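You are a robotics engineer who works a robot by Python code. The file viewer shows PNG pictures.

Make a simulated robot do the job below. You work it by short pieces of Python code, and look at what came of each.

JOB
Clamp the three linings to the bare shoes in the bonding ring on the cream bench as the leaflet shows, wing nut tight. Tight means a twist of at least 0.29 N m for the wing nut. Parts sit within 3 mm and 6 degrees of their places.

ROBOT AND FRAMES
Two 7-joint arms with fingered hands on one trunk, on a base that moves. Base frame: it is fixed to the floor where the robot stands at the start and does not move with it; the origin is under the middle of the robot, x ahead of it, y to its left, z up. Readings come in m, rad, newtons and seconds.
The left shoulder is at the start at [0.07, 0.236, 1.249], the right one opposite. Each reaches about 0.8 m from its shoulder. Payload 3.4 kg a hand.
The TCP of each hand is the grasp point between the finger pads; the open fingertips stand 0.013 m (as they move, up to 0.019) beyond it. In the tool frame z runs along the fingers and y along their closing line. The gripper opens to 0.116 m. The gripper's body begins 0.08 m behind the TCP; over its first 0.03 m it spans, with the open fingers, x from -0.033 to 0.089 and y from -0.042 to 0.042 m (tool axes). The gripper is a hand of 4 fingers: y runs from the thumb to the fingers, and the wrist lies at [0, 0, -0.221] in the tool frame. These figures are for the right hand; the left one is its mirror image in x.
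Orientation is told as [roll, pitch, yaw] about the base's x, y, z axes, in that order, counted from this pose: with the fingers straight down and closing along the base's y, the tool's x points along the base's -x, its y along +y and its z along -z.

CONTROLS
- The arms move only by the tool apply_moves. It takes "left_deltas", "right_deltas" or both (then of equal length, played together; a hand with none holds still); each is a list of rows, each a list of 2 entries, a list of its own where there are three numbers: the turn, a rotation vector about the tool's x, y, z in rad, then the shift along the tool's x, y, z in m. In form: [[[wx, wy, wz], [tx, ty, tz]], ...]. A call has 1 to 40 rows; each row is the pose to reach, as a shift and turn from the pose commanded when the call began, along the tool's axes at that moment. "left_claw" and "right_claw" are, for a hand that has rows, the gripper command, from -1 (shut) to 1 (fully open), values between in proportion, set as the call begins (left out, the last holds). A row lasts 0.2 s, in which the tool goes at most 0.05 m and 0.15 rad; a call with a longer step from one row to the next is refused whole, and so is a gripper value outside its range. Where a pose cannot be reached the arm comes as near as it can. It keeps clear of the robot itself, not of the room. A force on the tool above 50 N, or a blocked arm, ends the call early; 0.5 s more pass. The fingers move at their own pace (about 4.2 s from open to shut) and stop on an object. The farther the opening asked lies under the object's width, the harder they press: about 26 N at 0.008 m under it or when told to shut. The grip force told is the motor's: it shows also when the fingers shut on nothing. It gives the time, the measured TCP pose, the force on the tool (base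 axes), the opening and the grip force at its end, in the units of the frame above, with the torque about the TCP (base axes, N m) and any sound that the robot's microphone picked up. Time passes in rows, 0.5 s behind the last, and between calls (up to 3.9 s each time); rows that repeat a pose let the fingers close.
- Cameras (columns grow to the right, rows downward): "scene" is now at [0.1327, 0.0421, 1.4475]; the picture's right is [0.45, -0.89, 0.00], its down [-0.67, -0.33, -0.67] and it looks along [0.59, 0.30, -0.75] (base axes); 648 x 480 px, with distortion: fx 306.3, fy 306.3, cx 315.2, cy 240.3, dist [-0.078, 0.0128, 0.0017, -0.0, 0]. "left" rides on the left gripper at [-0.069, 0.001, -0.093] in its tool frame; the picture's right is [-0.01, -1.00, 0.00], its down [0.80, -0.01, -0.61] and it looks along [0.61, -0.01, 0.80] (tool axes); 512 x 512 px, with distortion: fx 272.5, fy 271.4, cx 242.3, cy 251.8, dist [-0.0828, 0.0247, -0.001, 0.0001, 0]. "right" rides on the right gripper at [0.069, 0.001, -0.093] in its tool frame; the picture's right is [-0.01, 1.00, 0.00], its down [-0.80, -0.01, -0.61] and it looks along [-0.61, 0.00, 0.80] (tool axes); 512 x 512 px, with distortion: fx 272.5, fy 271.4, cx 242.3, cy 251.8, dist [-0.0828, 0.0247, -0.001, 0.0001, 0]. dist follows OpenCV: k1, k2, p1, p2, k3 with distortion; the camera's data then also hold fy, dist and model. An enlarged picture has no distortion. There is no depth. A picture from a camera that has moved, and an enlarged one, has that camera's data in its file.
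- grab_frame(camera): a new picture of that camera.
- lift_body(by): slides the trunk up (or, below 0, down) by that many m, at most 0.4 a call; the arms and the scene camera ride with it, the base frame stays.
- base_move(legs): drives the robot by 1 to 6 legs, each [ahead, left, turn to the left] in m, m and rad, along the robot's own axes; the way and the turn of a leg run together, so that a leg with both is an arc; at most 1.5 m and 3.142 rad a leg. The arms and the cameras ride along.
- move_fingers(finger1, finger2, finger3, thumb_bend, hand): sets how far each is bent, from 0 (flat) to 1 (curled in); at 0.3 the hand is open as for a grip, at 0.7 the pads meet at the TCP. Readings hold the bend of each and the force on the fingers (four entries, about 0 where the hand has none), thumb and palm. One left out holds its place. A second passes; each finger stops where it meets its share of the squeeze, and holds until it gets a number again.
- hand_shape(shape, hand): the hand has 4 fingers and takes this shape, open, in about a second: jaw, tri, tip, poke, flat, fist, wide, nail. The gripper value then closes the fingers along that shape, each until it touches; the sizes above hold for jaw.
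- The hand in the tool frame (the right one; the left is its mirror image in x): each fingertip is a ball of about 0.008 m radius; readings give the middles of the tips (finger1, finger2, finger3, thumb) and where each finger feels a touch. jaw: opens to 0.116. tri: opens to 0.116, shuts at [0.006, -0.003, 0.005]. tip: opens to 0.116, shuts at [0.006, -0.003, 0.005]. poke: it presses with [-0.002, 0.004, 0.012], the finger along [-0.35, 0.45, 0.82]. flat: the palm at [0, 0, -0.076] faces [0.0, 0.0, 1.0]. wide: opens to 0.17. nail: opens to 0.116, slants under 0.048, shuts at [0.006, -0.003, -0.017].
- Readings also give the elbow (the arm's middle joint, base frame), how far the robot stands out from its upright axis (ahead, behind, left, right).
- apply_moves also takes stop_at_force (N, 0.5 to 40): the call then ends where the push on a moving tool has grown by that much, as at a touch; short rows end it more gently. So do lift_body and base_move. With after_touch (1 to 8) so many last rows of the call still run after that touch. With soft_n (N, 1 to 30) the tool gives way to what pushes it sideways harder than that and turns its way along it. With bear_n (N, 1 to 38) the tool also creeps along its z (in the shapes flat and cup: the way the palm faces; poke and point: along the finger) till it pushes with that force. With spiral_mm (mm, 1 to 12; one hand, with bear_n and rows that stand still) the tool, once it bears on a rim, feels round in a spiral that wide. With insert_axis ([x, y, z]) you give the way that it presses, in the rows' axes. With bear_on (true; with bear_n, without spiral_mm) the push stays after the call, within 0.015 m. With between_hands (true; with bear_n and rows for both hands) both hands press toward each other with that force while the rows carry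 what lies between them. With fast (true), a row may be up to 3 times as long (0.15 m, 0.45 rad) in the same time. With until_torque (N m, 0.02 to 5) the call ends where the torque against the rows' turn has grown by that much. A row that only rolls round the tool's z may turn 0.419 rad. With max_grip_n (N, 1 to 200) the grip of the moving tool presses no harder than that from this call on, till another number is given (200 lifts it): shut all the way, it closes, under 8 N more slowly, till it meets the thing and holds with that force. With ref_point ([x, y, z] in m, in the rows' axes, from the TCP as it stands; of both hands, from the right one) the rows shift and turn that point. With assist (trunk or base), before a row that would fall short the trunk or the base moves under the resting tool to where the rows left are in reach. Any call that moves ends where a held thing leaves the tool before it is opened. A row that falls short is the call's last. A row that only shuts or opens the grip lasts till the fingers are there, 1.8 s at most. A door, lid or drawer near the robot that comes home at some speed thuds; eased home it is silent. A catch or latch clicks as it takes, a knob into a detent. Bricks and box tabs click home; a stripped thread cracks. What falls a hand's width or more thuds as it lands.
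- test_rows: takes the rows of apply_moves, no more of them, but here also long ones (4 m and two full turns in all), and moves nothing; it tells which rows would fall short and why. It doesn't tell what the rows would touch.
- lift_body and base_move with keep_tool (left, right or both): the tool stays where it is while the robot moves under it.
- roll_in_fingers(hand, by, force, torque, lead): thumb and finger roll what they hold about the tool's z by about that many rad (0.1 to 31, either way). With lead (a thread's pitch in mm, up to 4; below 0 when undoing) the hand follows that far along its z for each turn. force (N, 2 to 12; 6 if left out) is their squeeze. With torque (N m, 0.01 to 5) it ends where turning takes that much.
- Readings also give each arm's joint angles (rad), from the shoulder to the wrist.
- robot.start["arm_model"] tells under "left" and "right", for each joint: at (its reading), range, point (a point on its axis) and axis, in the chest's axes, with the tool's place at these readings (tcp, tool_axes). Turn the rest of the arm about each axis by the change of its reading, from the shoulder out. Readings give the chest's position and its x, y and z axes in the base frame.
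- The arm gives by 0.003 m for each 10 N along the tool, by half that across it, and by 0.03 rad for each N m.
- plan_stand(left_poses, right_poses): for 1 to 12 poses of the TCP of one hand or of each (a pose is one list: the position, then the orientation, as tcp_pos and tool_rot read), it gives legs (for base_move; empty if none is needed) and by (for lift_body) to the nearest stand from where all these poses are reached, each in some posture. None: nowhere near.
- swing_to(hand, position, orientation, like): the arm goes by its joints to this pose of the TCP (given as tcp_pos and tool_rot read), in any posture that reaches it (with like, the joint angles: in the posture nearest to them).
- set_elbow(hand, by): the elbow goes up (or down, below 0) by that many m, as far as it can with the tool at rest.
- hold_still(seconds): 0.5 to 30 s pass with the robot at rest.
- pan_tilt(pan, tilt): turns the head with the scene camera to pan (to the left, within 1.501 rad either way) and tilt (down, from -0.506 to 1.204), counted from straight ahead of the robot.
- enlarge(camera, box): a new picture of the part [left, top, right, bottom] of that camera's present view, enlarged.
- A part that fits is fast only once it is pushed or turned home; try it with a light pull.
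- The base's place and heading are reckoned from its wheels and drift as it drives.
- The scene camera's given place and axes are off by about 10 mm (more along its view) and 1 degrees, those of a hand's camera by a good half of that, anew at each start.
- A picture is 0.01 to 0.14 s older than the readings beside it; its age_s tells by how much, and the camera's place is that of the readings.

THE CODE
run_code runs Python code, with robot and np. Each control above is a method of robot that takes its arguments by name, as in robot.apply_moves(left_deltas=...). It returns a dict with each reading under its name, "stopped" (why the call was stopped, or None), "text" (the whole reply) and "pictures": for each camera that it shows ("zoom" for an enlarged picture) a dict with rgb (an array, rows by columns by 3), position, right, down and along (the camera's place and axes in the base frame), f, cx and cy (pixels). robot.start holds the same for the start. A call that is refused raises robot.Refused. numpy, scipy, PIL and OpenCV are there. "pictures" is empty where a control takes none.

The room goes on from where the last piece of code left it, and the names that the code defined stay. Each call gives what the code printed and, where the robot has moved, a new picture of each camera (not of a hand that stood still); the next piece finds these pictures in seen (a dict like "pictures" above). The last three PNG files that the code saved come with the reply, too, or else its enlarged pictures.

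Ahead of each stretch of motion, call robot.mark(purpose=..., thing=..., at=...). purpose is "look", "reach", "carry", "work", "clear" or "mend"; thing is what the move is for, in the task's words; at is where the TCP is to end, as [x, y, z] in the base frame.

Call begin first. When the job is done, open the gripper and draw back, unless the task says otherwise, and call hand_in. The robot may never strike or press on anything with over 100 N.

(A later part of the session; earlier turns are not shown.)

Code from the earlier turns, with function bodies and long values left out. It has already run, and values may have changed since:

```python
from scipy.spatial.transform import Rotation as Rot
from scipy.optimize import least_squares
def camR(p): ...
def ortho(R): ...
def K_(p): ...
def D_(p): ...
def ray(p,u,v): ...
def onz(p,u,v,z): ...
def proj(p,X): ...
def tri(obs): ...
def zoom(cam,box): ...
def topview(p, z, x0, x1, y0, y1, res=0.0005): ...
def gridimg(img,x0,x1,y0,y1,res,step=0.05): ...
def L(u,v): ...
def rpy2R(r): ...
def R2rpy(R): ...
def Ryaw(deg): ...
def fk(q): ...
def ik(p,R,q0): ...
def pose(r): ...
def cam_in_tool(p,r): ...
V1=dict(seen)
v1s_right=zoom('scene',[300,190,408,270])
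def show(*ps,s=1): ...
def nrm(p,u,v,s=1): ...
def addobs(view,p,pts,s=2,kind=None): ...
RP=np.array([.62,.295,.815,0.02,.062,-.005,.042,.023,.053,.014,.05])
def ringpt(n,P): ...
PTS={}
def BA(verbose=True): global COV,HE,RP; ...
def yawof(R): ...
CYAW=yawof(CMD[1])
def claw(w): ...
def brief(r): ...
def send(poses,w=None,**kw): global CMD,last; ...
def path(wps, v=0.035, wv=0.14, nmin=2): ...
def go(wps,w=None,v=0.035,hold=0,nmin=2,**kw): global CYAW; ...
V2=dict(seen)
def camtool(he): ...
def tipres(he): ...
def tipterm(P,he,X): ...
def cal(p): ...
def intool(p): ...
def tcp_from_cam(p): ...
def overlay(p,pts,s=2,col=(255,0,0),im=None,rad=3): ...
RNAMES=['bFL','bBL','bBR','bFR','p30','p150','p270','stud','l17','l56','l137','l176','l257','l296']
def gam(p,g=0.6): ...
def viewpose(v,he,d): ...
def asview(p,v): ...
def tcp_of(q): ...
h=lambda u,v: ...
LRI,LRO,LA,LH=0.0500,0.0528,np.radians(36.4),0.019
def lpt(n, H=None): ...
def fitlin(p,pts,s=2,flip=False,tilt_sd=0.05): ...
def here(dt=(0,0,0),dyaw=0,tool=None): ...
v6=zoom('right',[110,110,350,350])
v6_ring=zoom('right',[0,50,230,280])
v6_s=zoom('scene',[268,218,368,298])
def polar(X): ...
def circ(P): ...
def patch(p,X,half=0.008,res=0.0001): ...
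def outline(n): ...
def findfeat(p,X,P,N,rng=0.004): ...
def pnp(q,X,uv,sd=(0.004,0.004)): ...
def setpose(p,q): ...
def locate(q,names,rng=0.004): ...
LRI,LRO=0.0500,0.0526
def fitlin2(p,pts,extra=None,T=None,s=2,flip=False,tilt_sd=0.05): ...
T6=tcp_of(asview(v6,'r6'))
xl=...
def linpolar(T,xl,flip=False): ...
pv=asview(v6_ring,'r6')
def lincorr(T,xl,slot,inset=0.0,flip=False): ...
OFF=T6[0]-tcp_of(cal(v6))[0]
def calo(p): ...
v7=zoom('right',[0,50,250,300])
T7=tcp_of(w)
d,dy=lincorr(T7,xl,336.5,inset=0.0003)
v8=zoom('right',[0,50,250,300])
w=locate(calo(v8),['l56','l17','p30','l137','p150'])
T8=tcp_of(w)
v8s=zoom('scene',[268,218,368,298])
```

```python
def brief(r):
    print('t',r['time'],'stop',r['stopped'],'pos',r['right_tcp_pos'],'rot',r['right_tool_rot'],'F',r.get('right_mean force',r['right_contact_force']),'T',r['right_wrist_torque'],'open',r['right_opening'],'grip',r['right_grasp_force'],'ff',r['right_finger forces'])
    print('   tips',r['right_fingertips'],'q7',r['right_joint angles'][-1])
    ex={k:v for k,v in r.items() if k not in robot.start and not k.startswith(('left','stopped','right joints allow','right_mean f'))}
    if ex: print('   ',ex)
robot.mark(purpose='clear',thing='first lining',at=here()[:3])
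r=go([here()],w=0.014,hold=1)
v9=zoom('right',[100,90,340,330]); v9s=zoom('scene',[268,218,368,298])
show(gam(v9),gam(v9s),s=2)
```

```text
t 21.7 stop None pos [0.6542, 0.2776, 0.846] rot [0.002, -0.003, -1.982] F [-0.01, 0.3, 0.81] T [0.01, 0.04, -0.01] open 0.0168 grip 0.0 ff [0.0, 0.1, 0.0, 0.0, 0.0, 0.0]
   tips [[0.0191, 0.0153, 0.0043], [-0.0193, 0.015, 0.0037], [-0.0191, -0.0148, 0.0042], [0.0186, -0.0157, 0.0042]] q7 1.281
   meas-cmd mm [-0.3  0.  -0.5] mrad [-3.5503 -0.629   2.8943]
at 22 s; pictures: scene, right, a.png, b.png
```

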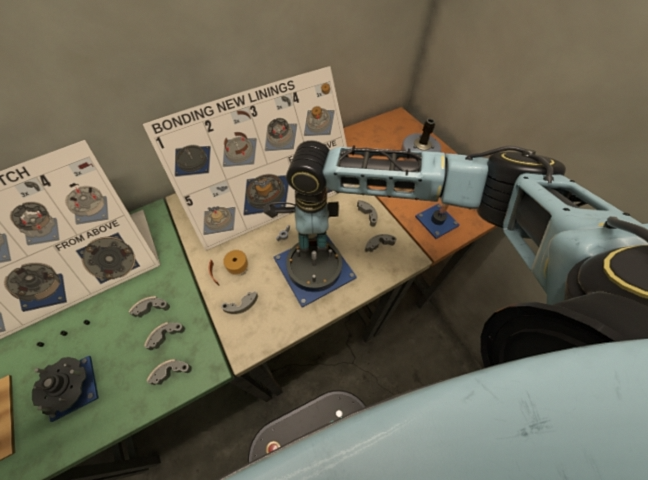

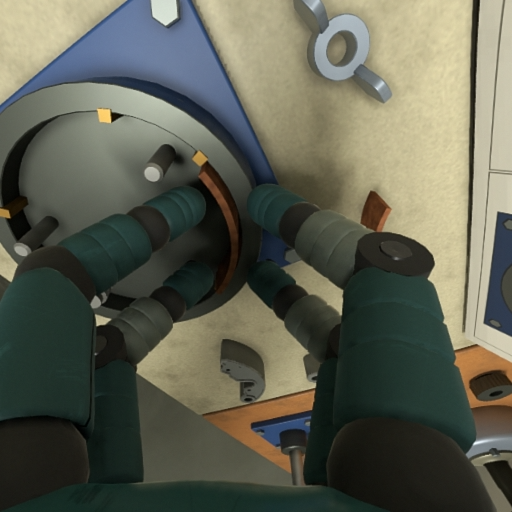

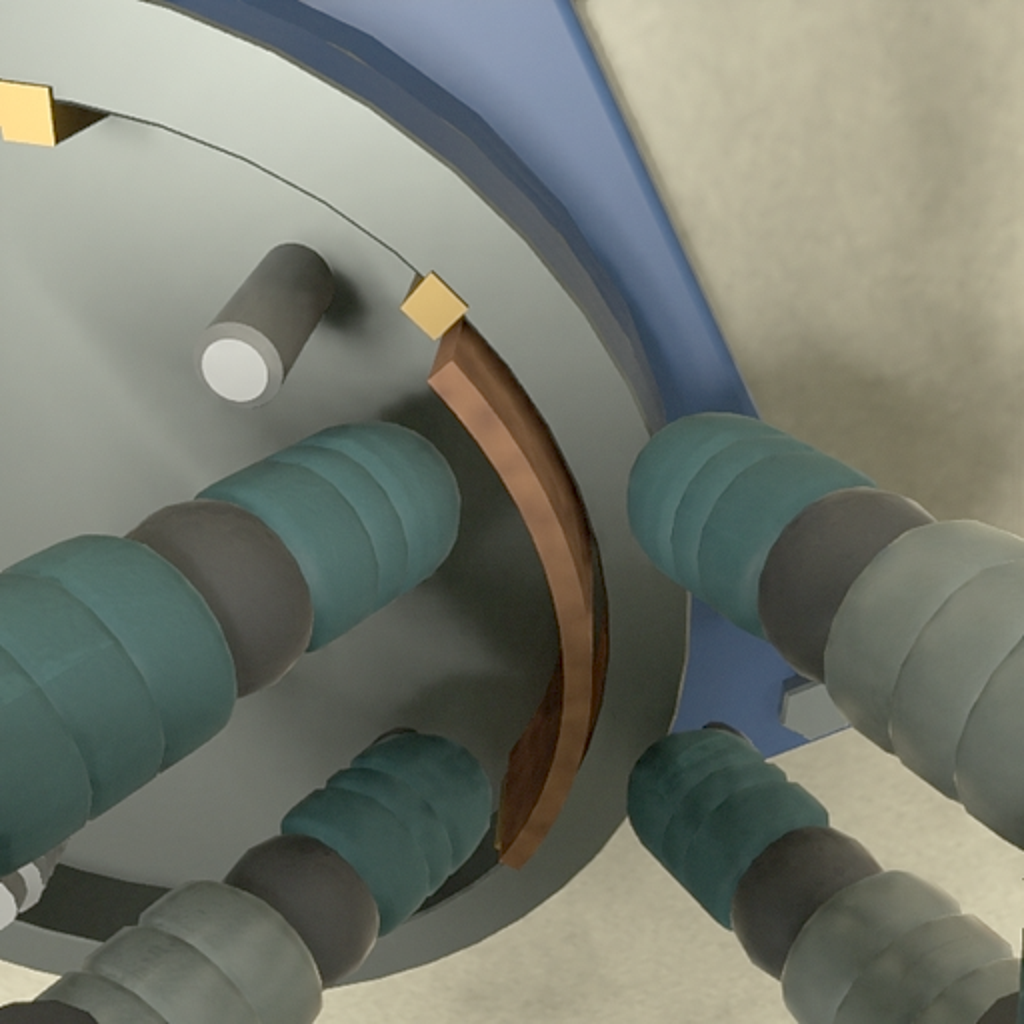

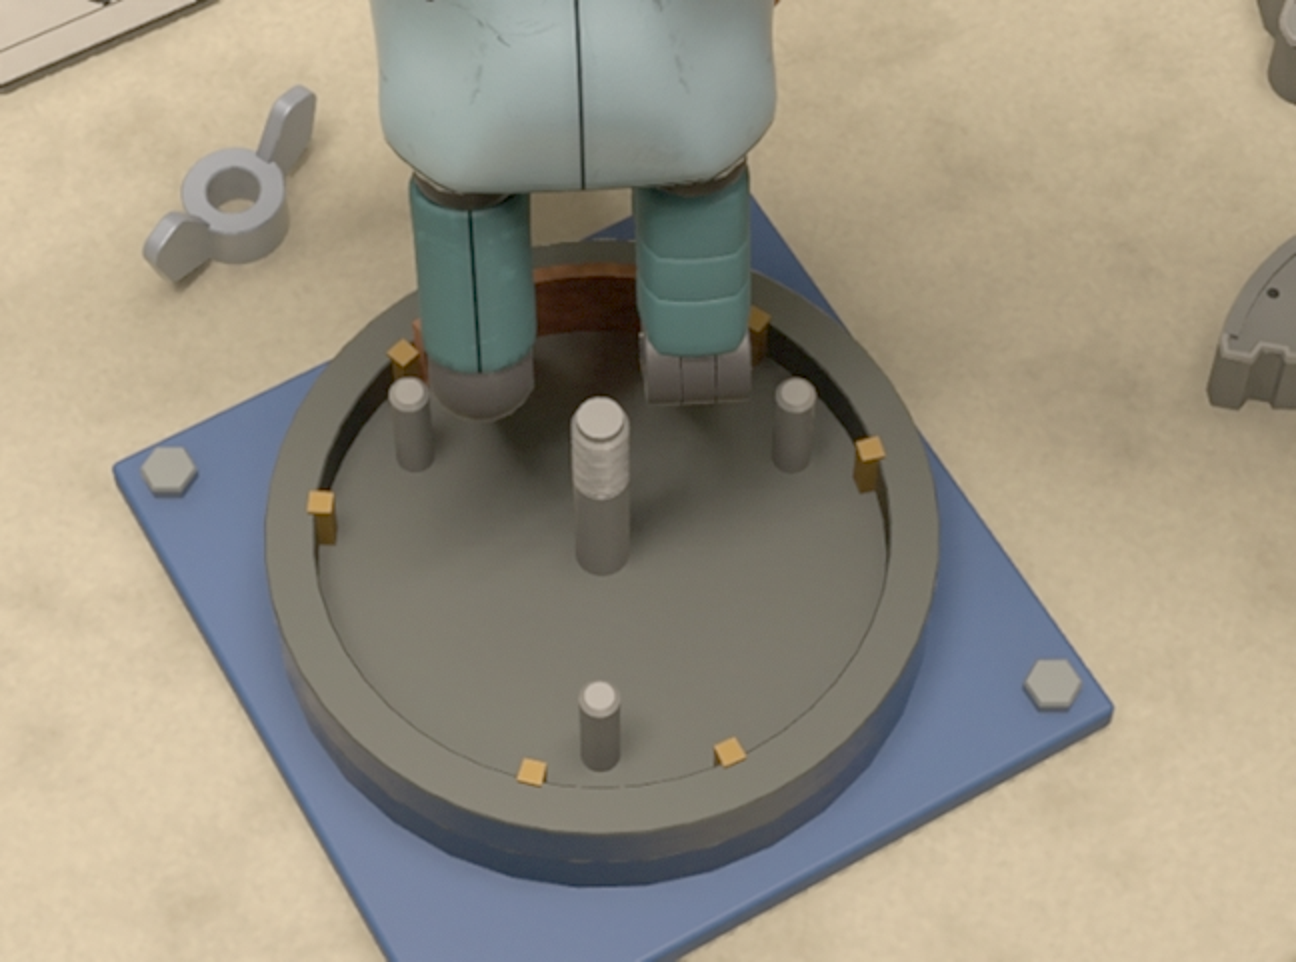

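```python
w9=setpose(v9,w)
print(polar([onz(w9,*h(*uv),RP[2]+0.019) for uv in [(452,362),(594,640),(521,869)]]))
ZB=0.7995; ZT=ZB+0.0188
ps=asview(v1s_right,'s1')
c=[onz(ps,*h(*uv),ZT) for uv in [(108,364),(109,353),(373,259),(364,252)]]; print(c)
print(onz(ps,*h(109,419),ZB))
def linpose(a,b,hint):
    m=(a+b)/2; t=(a-b)[:2]; L=np.linalg.norm(t); n=np.array([-t[1],t[0]])/L; n*=np.sign(n@hint)
    return m[:2]+n*(0.0477-LRO*np.cos(LA)),np.degrees(np.arctan2(n[1],n[0])),L
print('L2',linpose(c[0],c[2],[-1,0])); print('L3',linpose(PTS['L3_fo'],PTS['L3_no'],[0,1]))
print('leaflet foot',onz(ps,*h(0,247),ZB),onz(ps,*h(505,30),ZB))
print('leaflet top left',tri([(asview(V1['right'],'r1'),245.5,449),(asview(V2['scene'],'s1'),142.5,123)]),'foot left',tri([(asview(V1['right'],'r1'),239,211),(asview(V1['scene'],'s1'),209,250)]))
```

```text
[[ 52.3941  12.9569  19.    ]
 [ 52.3449 337.9566  19.    ]
 [ 51.6656 299.3901  19.    ]]
[array([0.7266, 0.2521, 0.8183]), array([0.7291, 0.2507, 0.8183]), array([0.7263, 0.1901, 0.8183]), array([0.7288, 0.1909, 0.8183])]
[0.7261 0.2526 0.7995]
L2 (array([0.7211, 0.2211]), np.float64(179.67379420872166), np.float64(0.06206532957834138))
L3 (array([0.6965, 0.5097]), np.float64(86.49701677455704), np.float64(0.061832064575806756))
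leaflet foot [0.7782 0.2538 0.7995] [0.7834 0.1248 0.7995]
leaflet top left (array([0.9229, 0.5153, 1.065 ]), [0.0006596091165496453, 0.0006596091165495479]) foot left (array([0.7877, 0.507 , 0.7678]), [0.002835380770468508, 0.002835380770468703])
at 22 s; pictures: none, as the robot has not moved
```

```python
robot.mark(purpose='reach',thing='second lining',at=[0.722,0.223,0.8195])
r=go([[0.656,0.277,0.868,-113],[0.695,0.245,0.872,-100],[0.722,0.223,0.848,-90.3],[0.722,0.223,0.8197,-90.3]],w=0.03,v=0.016,hold=1)
v10=zoom('right',[110,110,350,350]); show(gam(v10),s=2)
```

```text
t 24.4 stop None pos [0.7219, 0.2251, 0.8189] rot [-0.002, -0.003, -1.576] F [-0.7, 1.7, 0.8] T [0.02, 0.0, -0.01] open 0.0312 grip 0.1 ff [0.0, 0.0, 0.0, 0.0, 0.1, 0.1]
   tips [[0.0191, 0.0237, 0.0038], [-0.0201, 0.0224, 0.0051], [-0.0189, -0.0223, 0.0049], [0.0181, -0.0231, 0.0032]] q7 0.572
   meas-cmd mm [-0.1  2.1 -0.8] mrad [-2.9895  2.0156  0.0293]
at 24 s; pictures: scene, right, a.png
```

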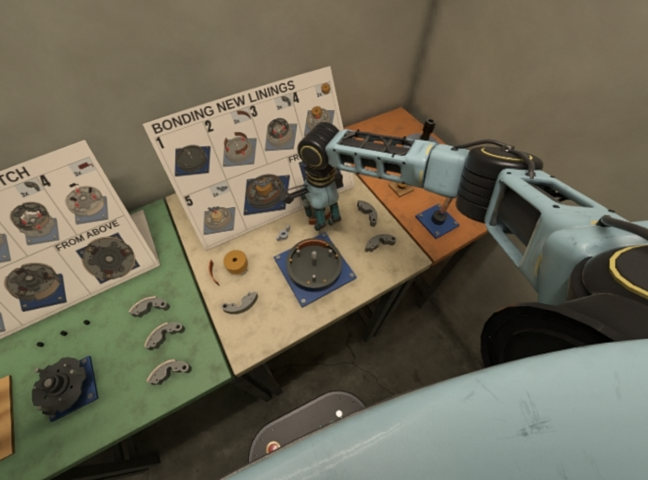

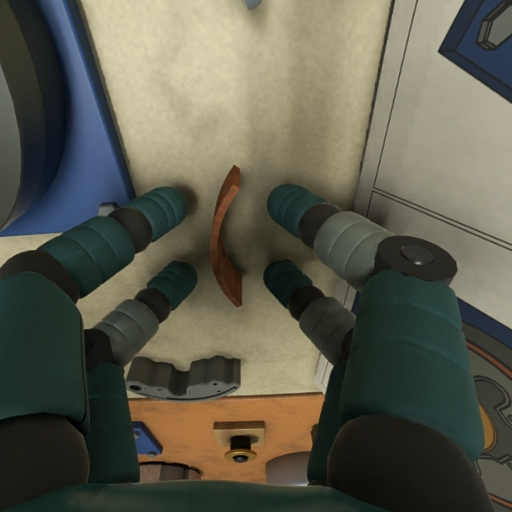

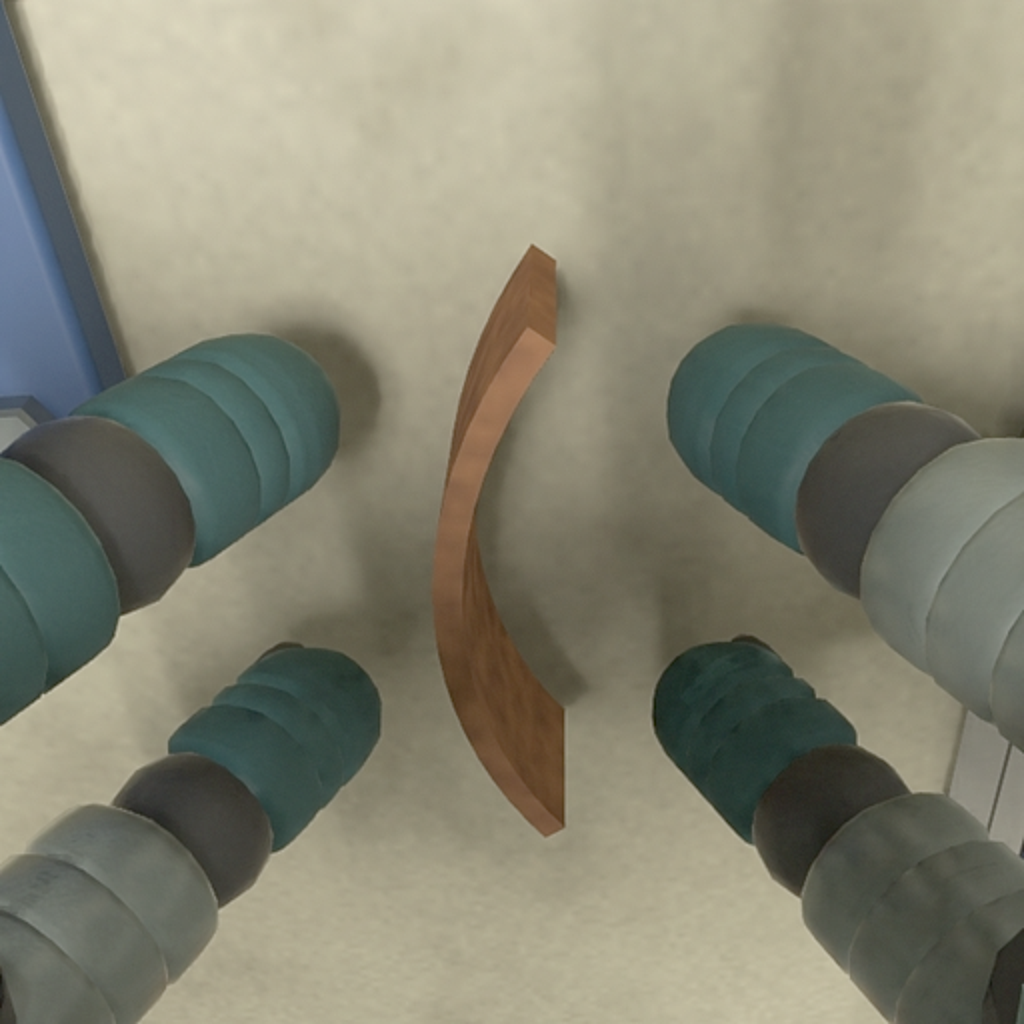

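```python
x=fitlin2(v10,{'+it':(555,346),'+ot':(529,328),'+ib':(556,261),'+ob':(532,244),'-it':(565,827),'-ot':(545,838),'-ib':(565,710)},flip=True,tilt_sd=0.004)
assert np.abs(x[:3]).max()<0.005
r=go([here(tool=[x[0]*0.8,x[1]*0.8,np.clip(x[2]-0.0012,-0.0015,0.0015)])],w=0,hold=4,max_grip_n=8)
v11=zoom('right',[110,110,350,350]); show(gam(v11),s=2)
```

```text
t mm [-2.2321 -2.2828 -0.5676] rot deg [-0.0886  0.1995 -0.257 ] H 0.019981579456386577 res [-0.4 -0.7 -0.   0.2 -0.8 -0.7  1.3  0.9 -0.5  0.8  1.6 -1.  -1.2  0.7 -0.4  0.9  2. ]
t 26.1 stop None pos [0.7204, 0.2218, 0.8209] rot [-0.002, -0.003, -1.576] F [0.23, -0.08, 0.47] T [0.04, -0.01, 0.01] open 0.0005 grip 8.1 ff [1.2, 2.1, 2.0, 0.0, 1.0, 0.0]
   tips [[0.0183, 0.0101, 0.0048], [-0.0182, 0.0093, 0.0053], [-0.0189, -0.0072, 0.0047], [0.018, -0.0067, 0.0051]] q7 0.576
    {'right_touch': [[0.0226, 0.0048, 0.0044], [-0.0215, 0.0028, 0.0052], [-0.0172, -0.0015, 0.0045], [0.0165, -0.0006, 0.004]]}
   meas-cmd mm [ 0.2356  0.5761 -0.3   ] mrad [-2.9895  2.0156  0.0293]
at 26 s; pictures: scene, right, a.png
```

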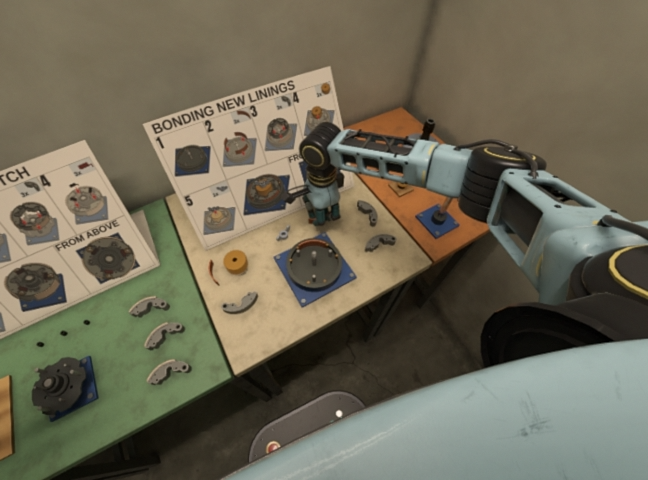

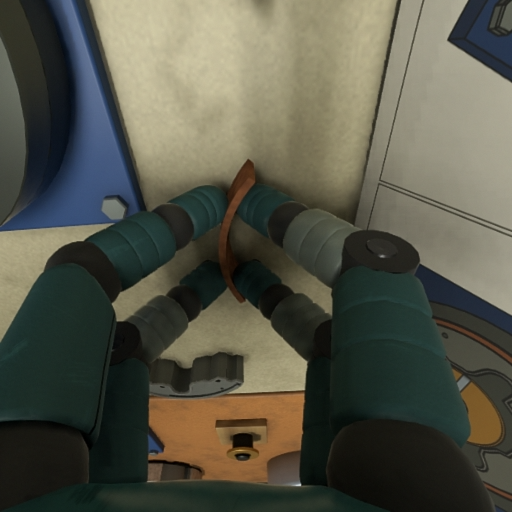

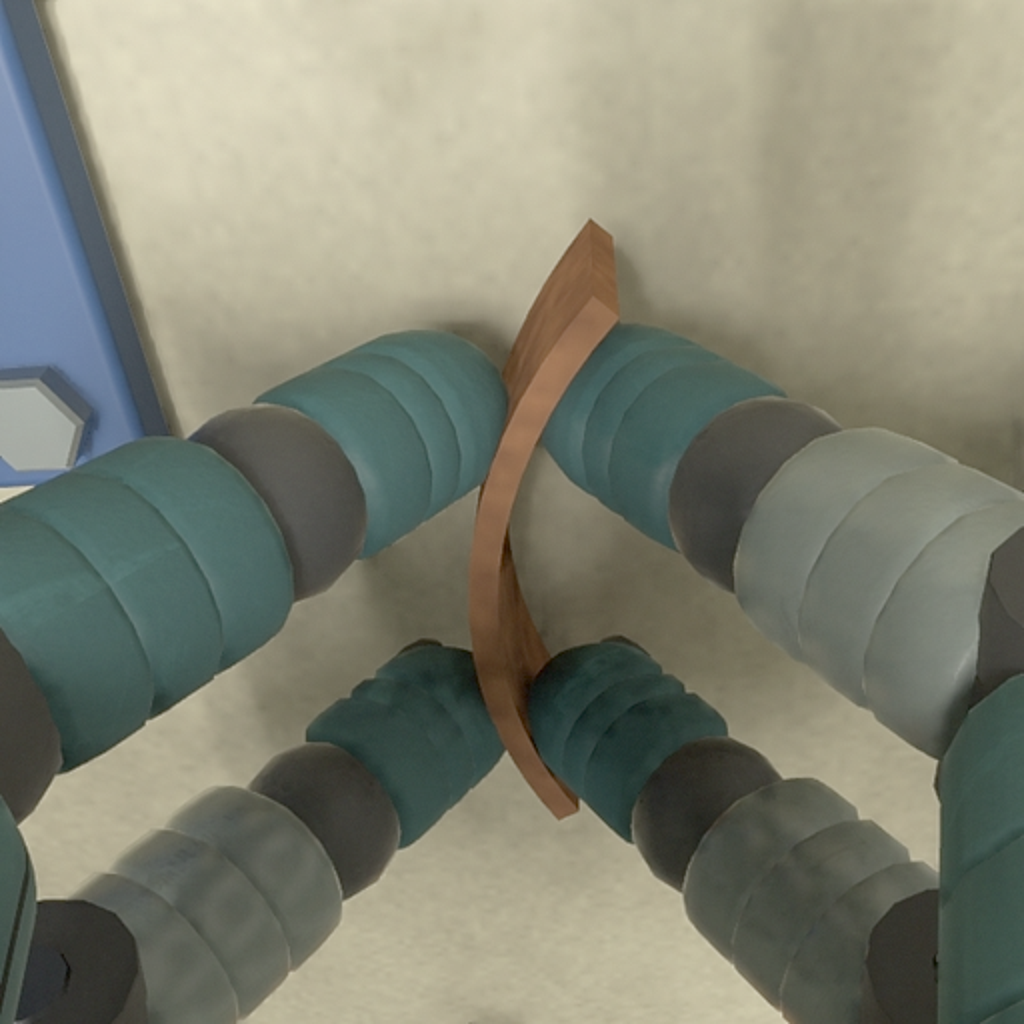

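```python
xl=fitlin2(v11,{'+it':(619,319),'+ot':(594,297),'+ib':(612,237),'+ob':(590,219),'-it':(578,811),'-ot':(558,819)},flip=True,tilt_sd=0.02)
def lintarget(xl,slot,yaw0,flip,hb,inset=0.0003):
    T=(np.zeros(3),Ryaw(yaw0)); d,dy=lincorr(T,xl,slot,inset,flip); return [d[0],d[1],d[2]+hb,yaw0+dy]
tg=lintarget(xl,216.5,-50,True,0.0165); print(tg)
robot.mark(purpose='carry',thing='second lining into the ring',at=[tg[0],tg[1],tg[2]-0.01])
r=go([[0.718,0.221,0.85,-89],[0.66,0.222,0.876,-74],[tg[0]+0.004,tg[1]-0.005,0.874,tg[3]-2],[tg[0],tg[1]+0.001,tg[2],tg[3]]],v=0.022,hold=1)
v12=zoom('right',[110,110,350,350]); v12r=zoom('right',[190,30,500,340]); v12s=zoom('scene',[268,218,368,298]); show(gam(v12),v12r,gam(v12s),s=2)
```

```text
t mm [ 0.8949  1.1198 -0.7652] rot deg [-0.4497  0.8302  3.3805] H 0.018934192872366924 res [-0.3 -1.4  0.4  1.3 -0.5 -0.3  0.5  0.3 -0.6 -0.2  0.5  0.3 -0.4  0.7 -0.1]
shift mm [573.4181 262.4213 838.1959] dyaw 3.0982546216673685
[np.float64(0.5734181103384784), np.float64(0.2624212889419925), np.float64(0.8546958512098974), np.float64(-46.901745378332635)]
t 28.8 stop None pos [0.5742, 0.264, 0.8544] rot [-0.005, 0.004, -0.821] F [0.3, 0.9, -0.3] T [0.02, -0.01, 0.04] open 0.0004 grip 7.6 ff [5.8, 8.2, 8.6, 0.0, 5.3, 0.1]
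   tips [[0.0194, 0.0083, 0.0033], [-0.0188, 0.0071, 0.0053], [-0.0192, -0.0073, 0.0045], [0.0172, -0.0069, 0.0044]] q7 0.288
    {'right_touch': [[0.0211, 0.0035, 0.0043], [-0.0206, 0.0039, 0.0057], [-0.0174, -0.0017, 0.0052], [0.0167, -0.0006, 0.0038]]}
   meas-cmd mm [ 0.7819  0.5787 -0.2959] mrad [-0.4878  6.3845 -2.4001]
at 29 s; pictures: scene, right, a.png, b.png, c.png
```

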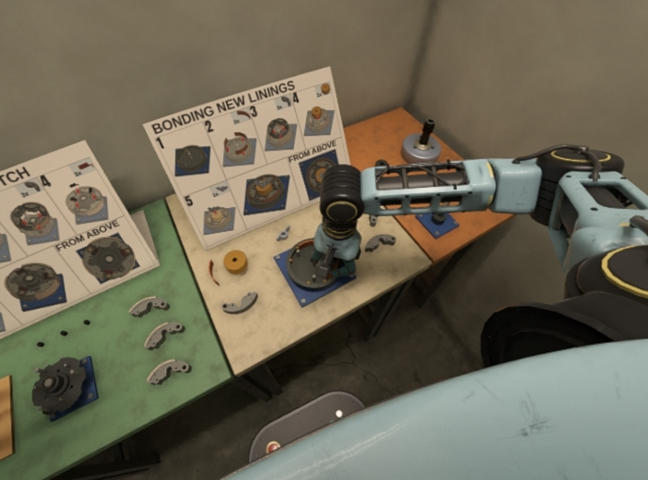

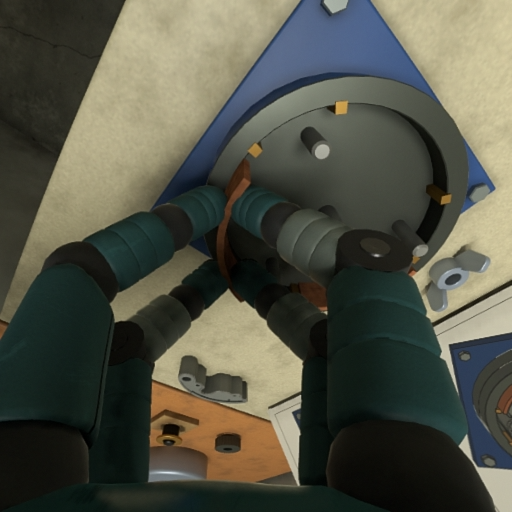

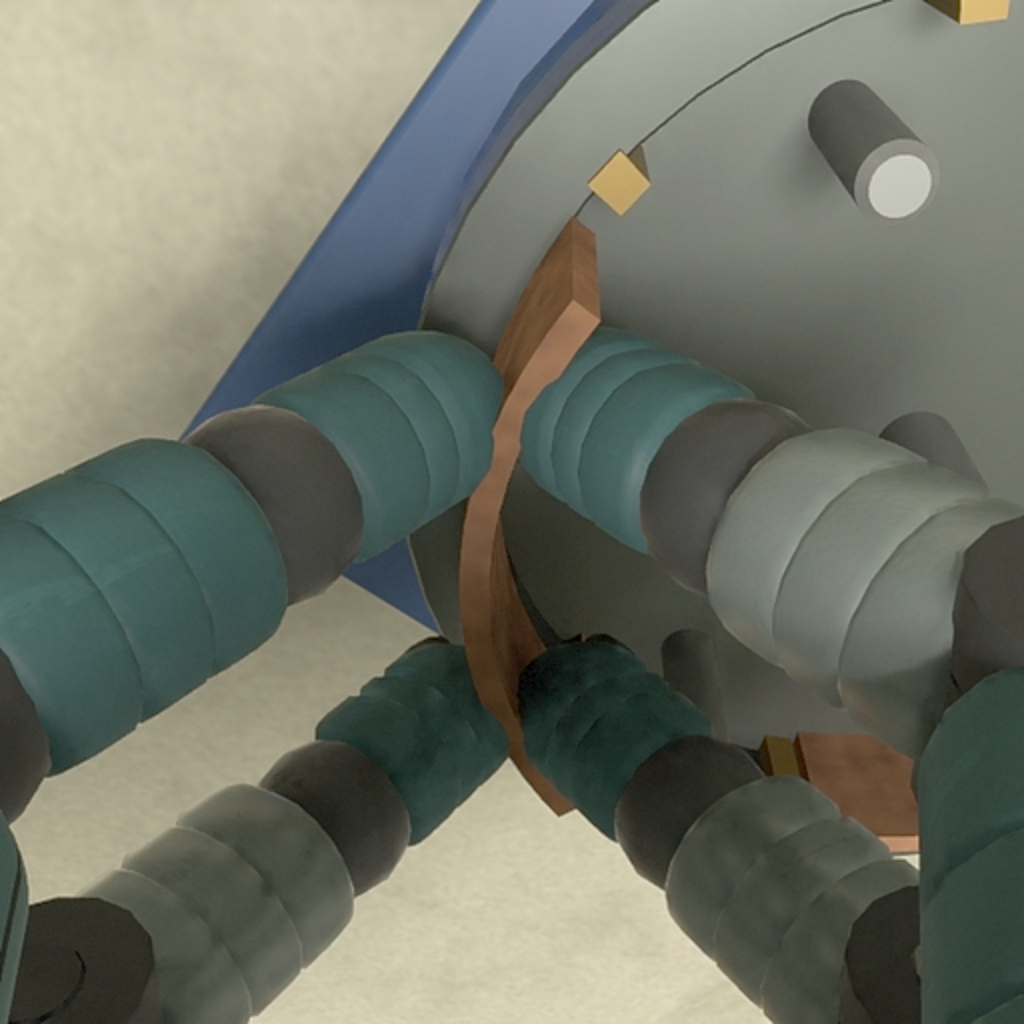

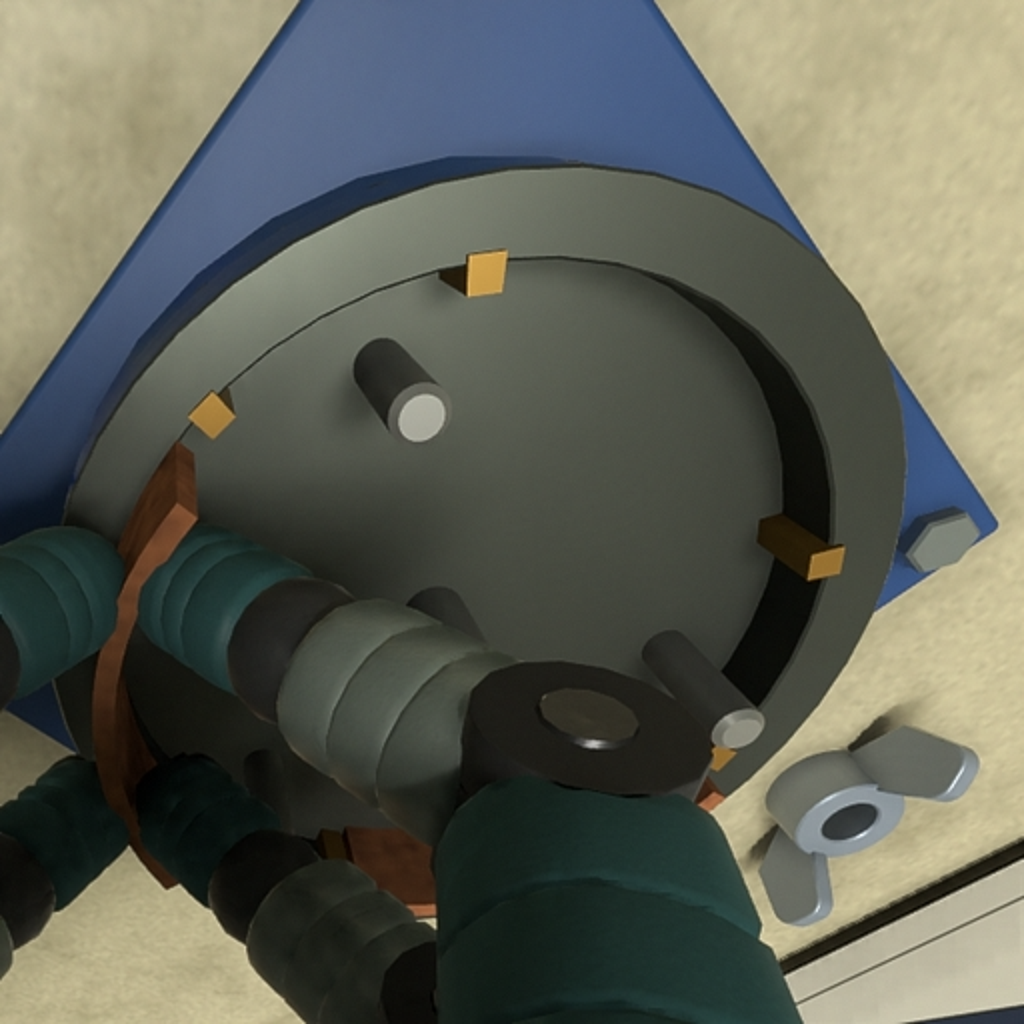

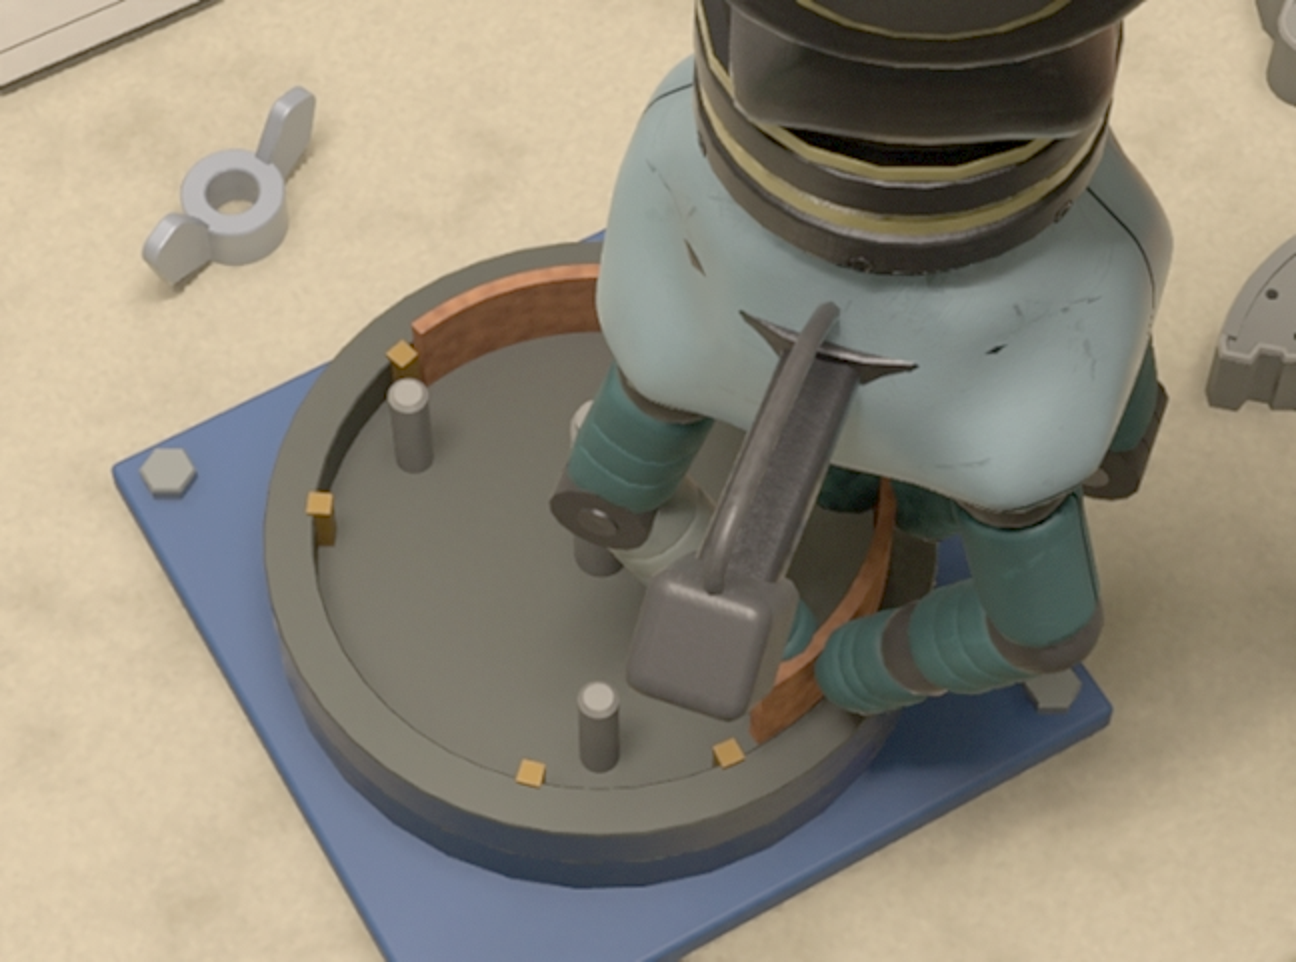

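```python
addobs('r12',v12r,dict(l176=(212,416),l137=(486,273),p150=(422,417),l56=(826,563),p30=(742,728),bBL=(947,542),nut=(849.5,821)))
addobs('s12',v12s,dict(bBL=(167.5,470.5),p150=(598.5,697),p30=(408,393.5),l176=(728.5,752.5),l137=(530.5,773.5),l56=(320,503.5),l17=(402,354.5),nut=(232,190.5)))
BA()
T=tcp_of(asview(v12,'r12')); print(T[0],R2rpy(T[1]))
xl=fitlin2(v12,{'+it':(601,322),'+ot':(576,301),'+ib':(596,236),'+ob':(574,218),'-ot':(558,814)},(asview(v12s,'s12'),{'+ob':(760,742),'+ib':(751,732)}),T,flip=True,tilt_sd=0.02)
linpolar(T,xl,True); d,dy=lincorr(T,xl,216.5,0.0003,True)
def linpts(xl,flip,n=25):
    a=np.linspace(-LA,LA,n); P=np.concatenate([np.c_[R*np.sin(a),R*np.cos(a)-0.0477,np.full(n,z)] for R,z in((LRO,0),(LRI,0),(LRO,xl[6]),(LRI,xl[6]))])*[1,-1 if flip else 1,1]
    return Rot.from_rotvec(xl[3:6]).apply(P)+xl[:3]
q=intool(v12); q['rgb']=gam(v12); show(overlay(q,linpts(xl,True),rad=1))
```

```text
rms px 0.3528551691296076 []
{'cx': (0.6097, 0.0007), 'cy': (0.2947, 0.0009), 'z0': (0.8198, 0.0013), 'th': (0.0555, 0.004), 'b': (0.0616, 0.0001), 'zb': (-0.0091, 0.0003), 'rp': (0.0414, 0.0001), 'zp': (0.0232, 0.0002), 'rl': (0.0523, 0.0001), 'zl': (0.0123, 0.0002), 'zs': (0.05, 0.0003)}
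HE [ 0.0042 -0.0011  0.0052  0.0082  0.0058  0.0043] [0.0004 0.0004 0.0013 0.0015 0.0026 0.0033]
r1 [-0.0001  0.0018  0.0003  0.0007  0.0008  0.0012]
s1 [ 0.0015  0.0001 -0.0047  0.0071 -0.0004 -0.0027]
s0 [-0.0036 -0.0045 -0.0029  0.0053  0.0069  0.0043]
r0 [-0.004  -0.0008 -0.0024  0.0048  0.0103  0.0063]
r2 [-0.0006  0.0007  0.0011 -0.0006 -0.0005  0.0004]
r3 [-0.0004  0.0005 -0.001   0.0014  0.0023  0.0002]
r6 [ 0.0004 -0.002  -0.0004 -0.0003 -0.0011  0.0005]
s6 [ 0.0011 -0.0005 -0.004   0.0085 -0.0005 -0.0031]
r12 [ 0.0007 -0.0011  0.0002 -0.0008 -0.0013 -0.0027]
s12 [ 0.0013 -0.0007 -0.0039  0.009  -0.0002 -0.0035]
[0.5723 0.2626 0.854 ] [-0.0058  0.0043 -0.8201]
t mm [-0.0022  0.2994  0.5237] rot deg [-0.2225  1.3894  2.1857] H 0.019562724437935584 res [-0.2 -1.5  0.2  1.1 -0.9 -0.4 -0.   1.  -0.1 -0.  -1.6  0.2 -0.8 -0.7 -0.2  1.2  1.1]
+ob [[ 54.084  181.5069  14.98  ]]
-ob [[ 53.2808 252.575   13.2068]]
+ot [[ 53.7179 181.9543  34.5348]]
-ot [[ 53.5604 253.0928  32.7616]]
midob [[ 53.9473 216.908   14.1195]]
shift mm [  1.0732   1.2679 -14.0934] dyaw -1.141112172837361
at 29 s; pictures: a.png
```

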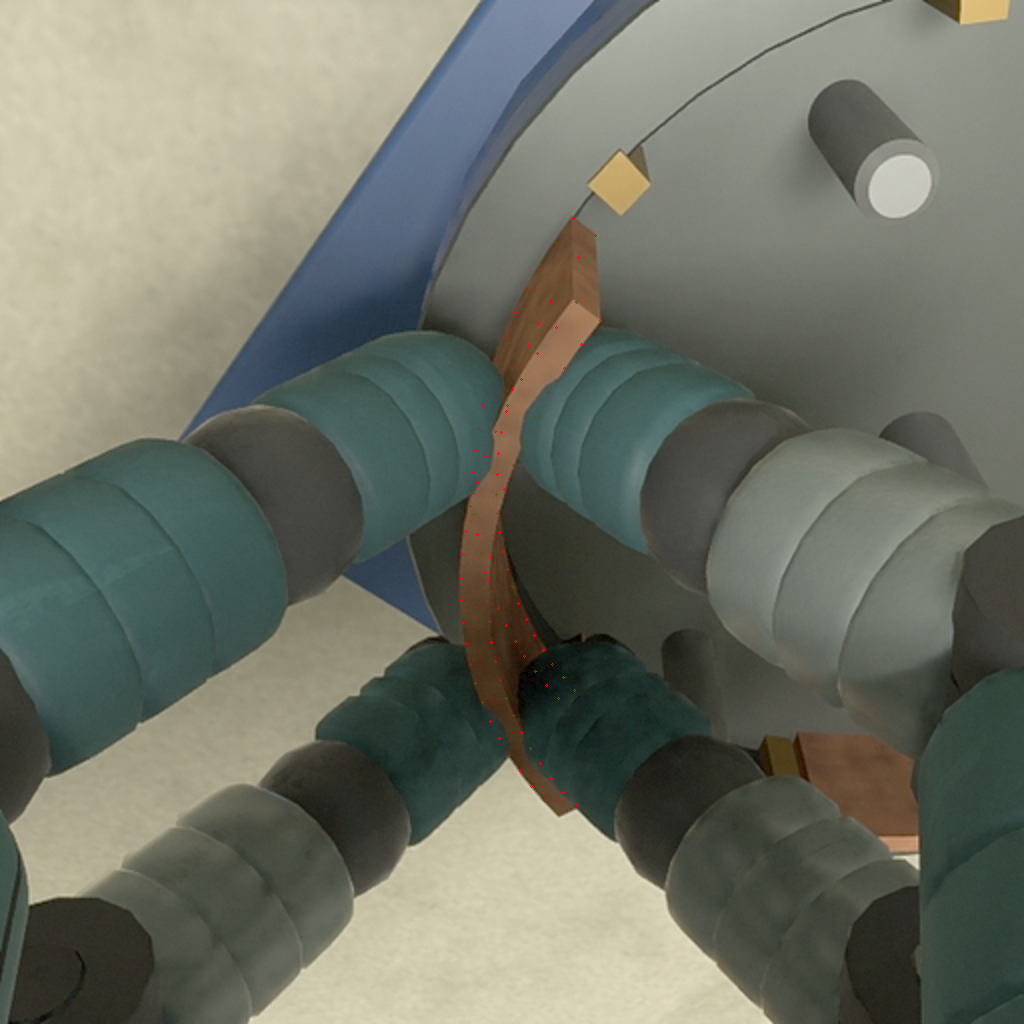

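```python
OFF=T[0]-tcp_of(cal(v12))[0]
def rows(ws,w=None,**kw):
    global CYAW
    r=send([(np.array(q[:3]),Ryaw(q[3])) for q in ws],w,**kw); CYAW=ws[-1][3]; return r
r=rows([here([d[0],d[1],-z],dy) for z in (0.0002,0.001,0.0025,0.004,0.0055,0.007,0.0085,0.010,0.011)],stop_at_force=3)
v13=zoom('right',[190,30,500,340])
w=locate(calo(v13),['l176','l137','p150','l56','p30'])
T=tcp_of(w); print(T[0],R2rpy(T[1])); linpolar(T,xl,True)
v13b=zoom('right',[110,110,350,350]); q=intool(v13b); q['rgb']=gam(v13b); show(overlay(q,linpts(xl,True),rad=1))
```

```text
CMD reset
t 31.2 stop stopped in row 9 (right hand): the force on the tool changed by as much as was asked; the commanded pose now lies on the row's line, as far along as the tool got pos [0.5762, 0.2649, 0.8447] rot [-0.005, -0.006, -0.837] F [-0.2, -0.2, 1.5] T [-0.02, -0.03, 0.0] open 0.001 grip 7.3 ff [5.9, 9.1, 10.4, 0.0, 5.4, 0.1]
   tips [[0.0187, 0.0086, 0.0041], [-0.0192, 0.0078, 0.005], [-0.0189, -0.0063, 0.0041], [0.0172, -0.0069, 0.0044]] q7 0.309
    {'right_touch': [[0.0214, 0.0034, 0.0046], [-0.0205, 0.0026, 0.0055], [-0.0173, -0.0013, 0.0054], [0.0156, -0.0009, 0.0036]]}
   meas-cmd mm [0. 0. 0.] mrad [-7.8045 -0.2991  1.491 ]
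{'l176': (1.13, [-0.0, 0.3]), 'l137': (1.18, [0.1, 0.2]), 'p150': (1.16, [-0.1, -0.5]), 'l56': (1.15, [0.5, 0.2]), 'p30': (0.68, [-0.5, -0.1])}
[0.5744 0.2642 0.8453] [-0.0041 -0.0037 -0.836 ]
+ob [[ 51.387  179.7167   6.0698]]
-ob [[ 51.7141 254.2274   4.7951]]
+ot [[ 51.1384 180.0664  25.6284]]
-ot [[ 51.9492 254.5846  24.3537]]
midob [[ 51.294  217.035    5.4384]]
at 31 s; pictures: scene, right, a.png
```

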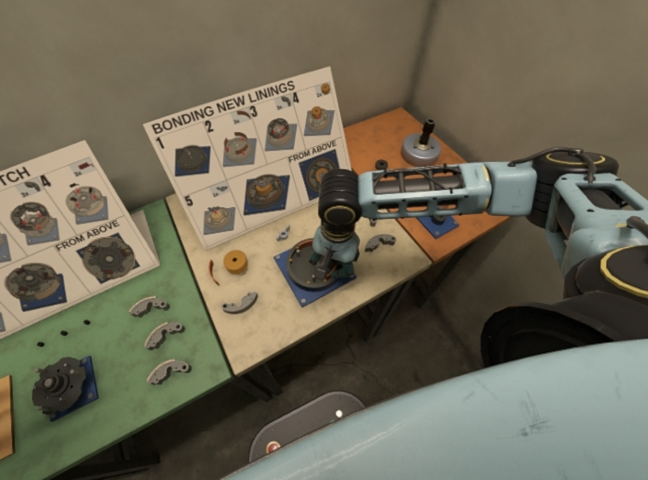

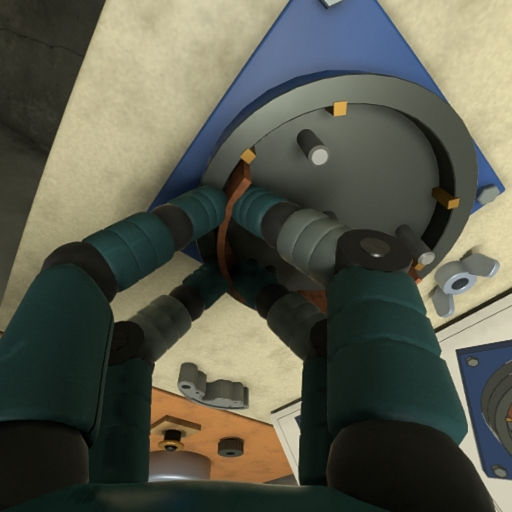

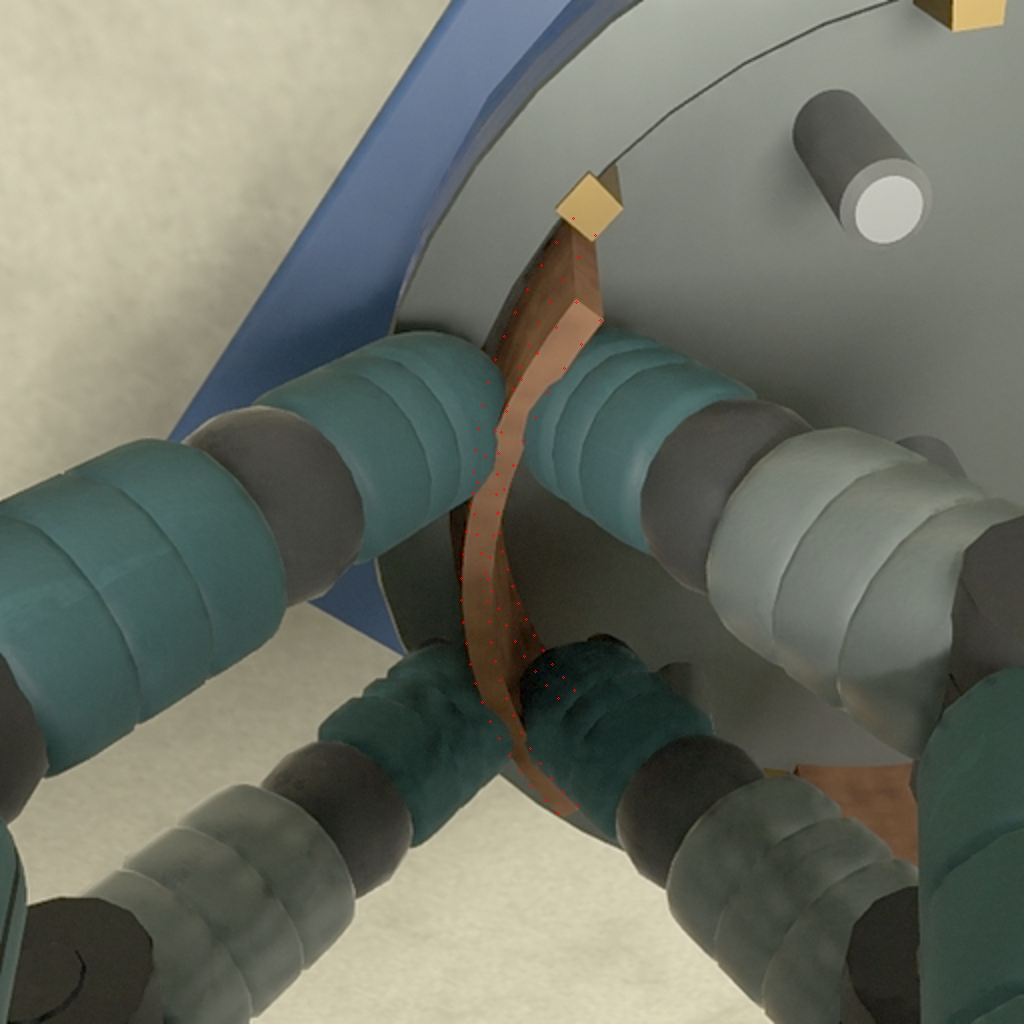

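```python
r=rows([here([-0.0009,-0.0007,0.0003])])
robot.mark(purpose='clear',thing='second lining',at=here()[:3])
r=rows([here()],w=0.014)
v14=zoom('right',[110,110,350,350]); v14r=zoom('right',[190,30,500,340])
w=locate(calo(v14r),['l176','l137','p150','l56','p30']); w14=setpose(v14,w)
def seated(slot,z=0.019,R=0.0526):
    a=np.radians(slot)+RP[3]+np.linspace(-LA,LA,15); return RP[:3]+np.c_[R*np.cos(a),R*np.sin(a),np.full(15,z)]
w14['rgb']=gam(v14); show(overlay(w14,seated(216.5),rad=2))
```

```text
t 31.8 stop None pos [0.5735, 0.2645, 0.8465] rot [-0.005, -0.004, -0.837] F [0.6, -0.5, 0.0] T [0.01, 0.02, 0.02] open 0.001 grip 8.3 ff [6.0, 9.0, 9.3, 0.1, 5.3, 0.1]
   tips [[0.0187, 0.0086, 0.0041], [-0.0192, 0.0078, 0.005], [-0.0189, -0.0063, 0.0041], [0.0172, -0.0069, 0.0044]] q7 0.311
    {'right_touch': [[0.0209, 0.0031, 0.0036], [-0.0222, 0.0031, 0.0062], [-0.0163, -0.0021, 0.0039], [0.0165, -0.001, 0.0039]]}
   meas-cmd mm [-1.8  0.3  1.5] mrad [-6.3182  1.0392  1.496 ]
t 32.9 stop None pos [0.5735, 0.2645, 0.8466] rot [-0.005, -0.004, -0.837] F [0.21, -0.06, -0.03] T [0.02, 0.0, -0.02] open 0.0133 grip 0.0 ff [0.0, 0.1, 0.1, 0.0, 0.1, 0.0]
   tips [[0.0189, 0.0143, 0.0044], [-0.0181, 0.0153, 0.0055], [-0.0195, -0.0151, 0.0049], [0.018, -0.0155, 0.005]] q7 0.311
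   meas-cmd mm [-1.8  0.3  1.6] mrad [-6.3182  1.0392  1.496 ]
{'l176': (1.07, [0.2, 0.3]), 'l137': (1.13, [0.1, 0.1]), 'p150': (1.13, [-0.2, -0.4]), 'l56': (1.08, [0.3, -0.2]), 'p30': (0.34, [-2.7, 3.7])}
at 33 s; pictures: scene, right, a.png
```

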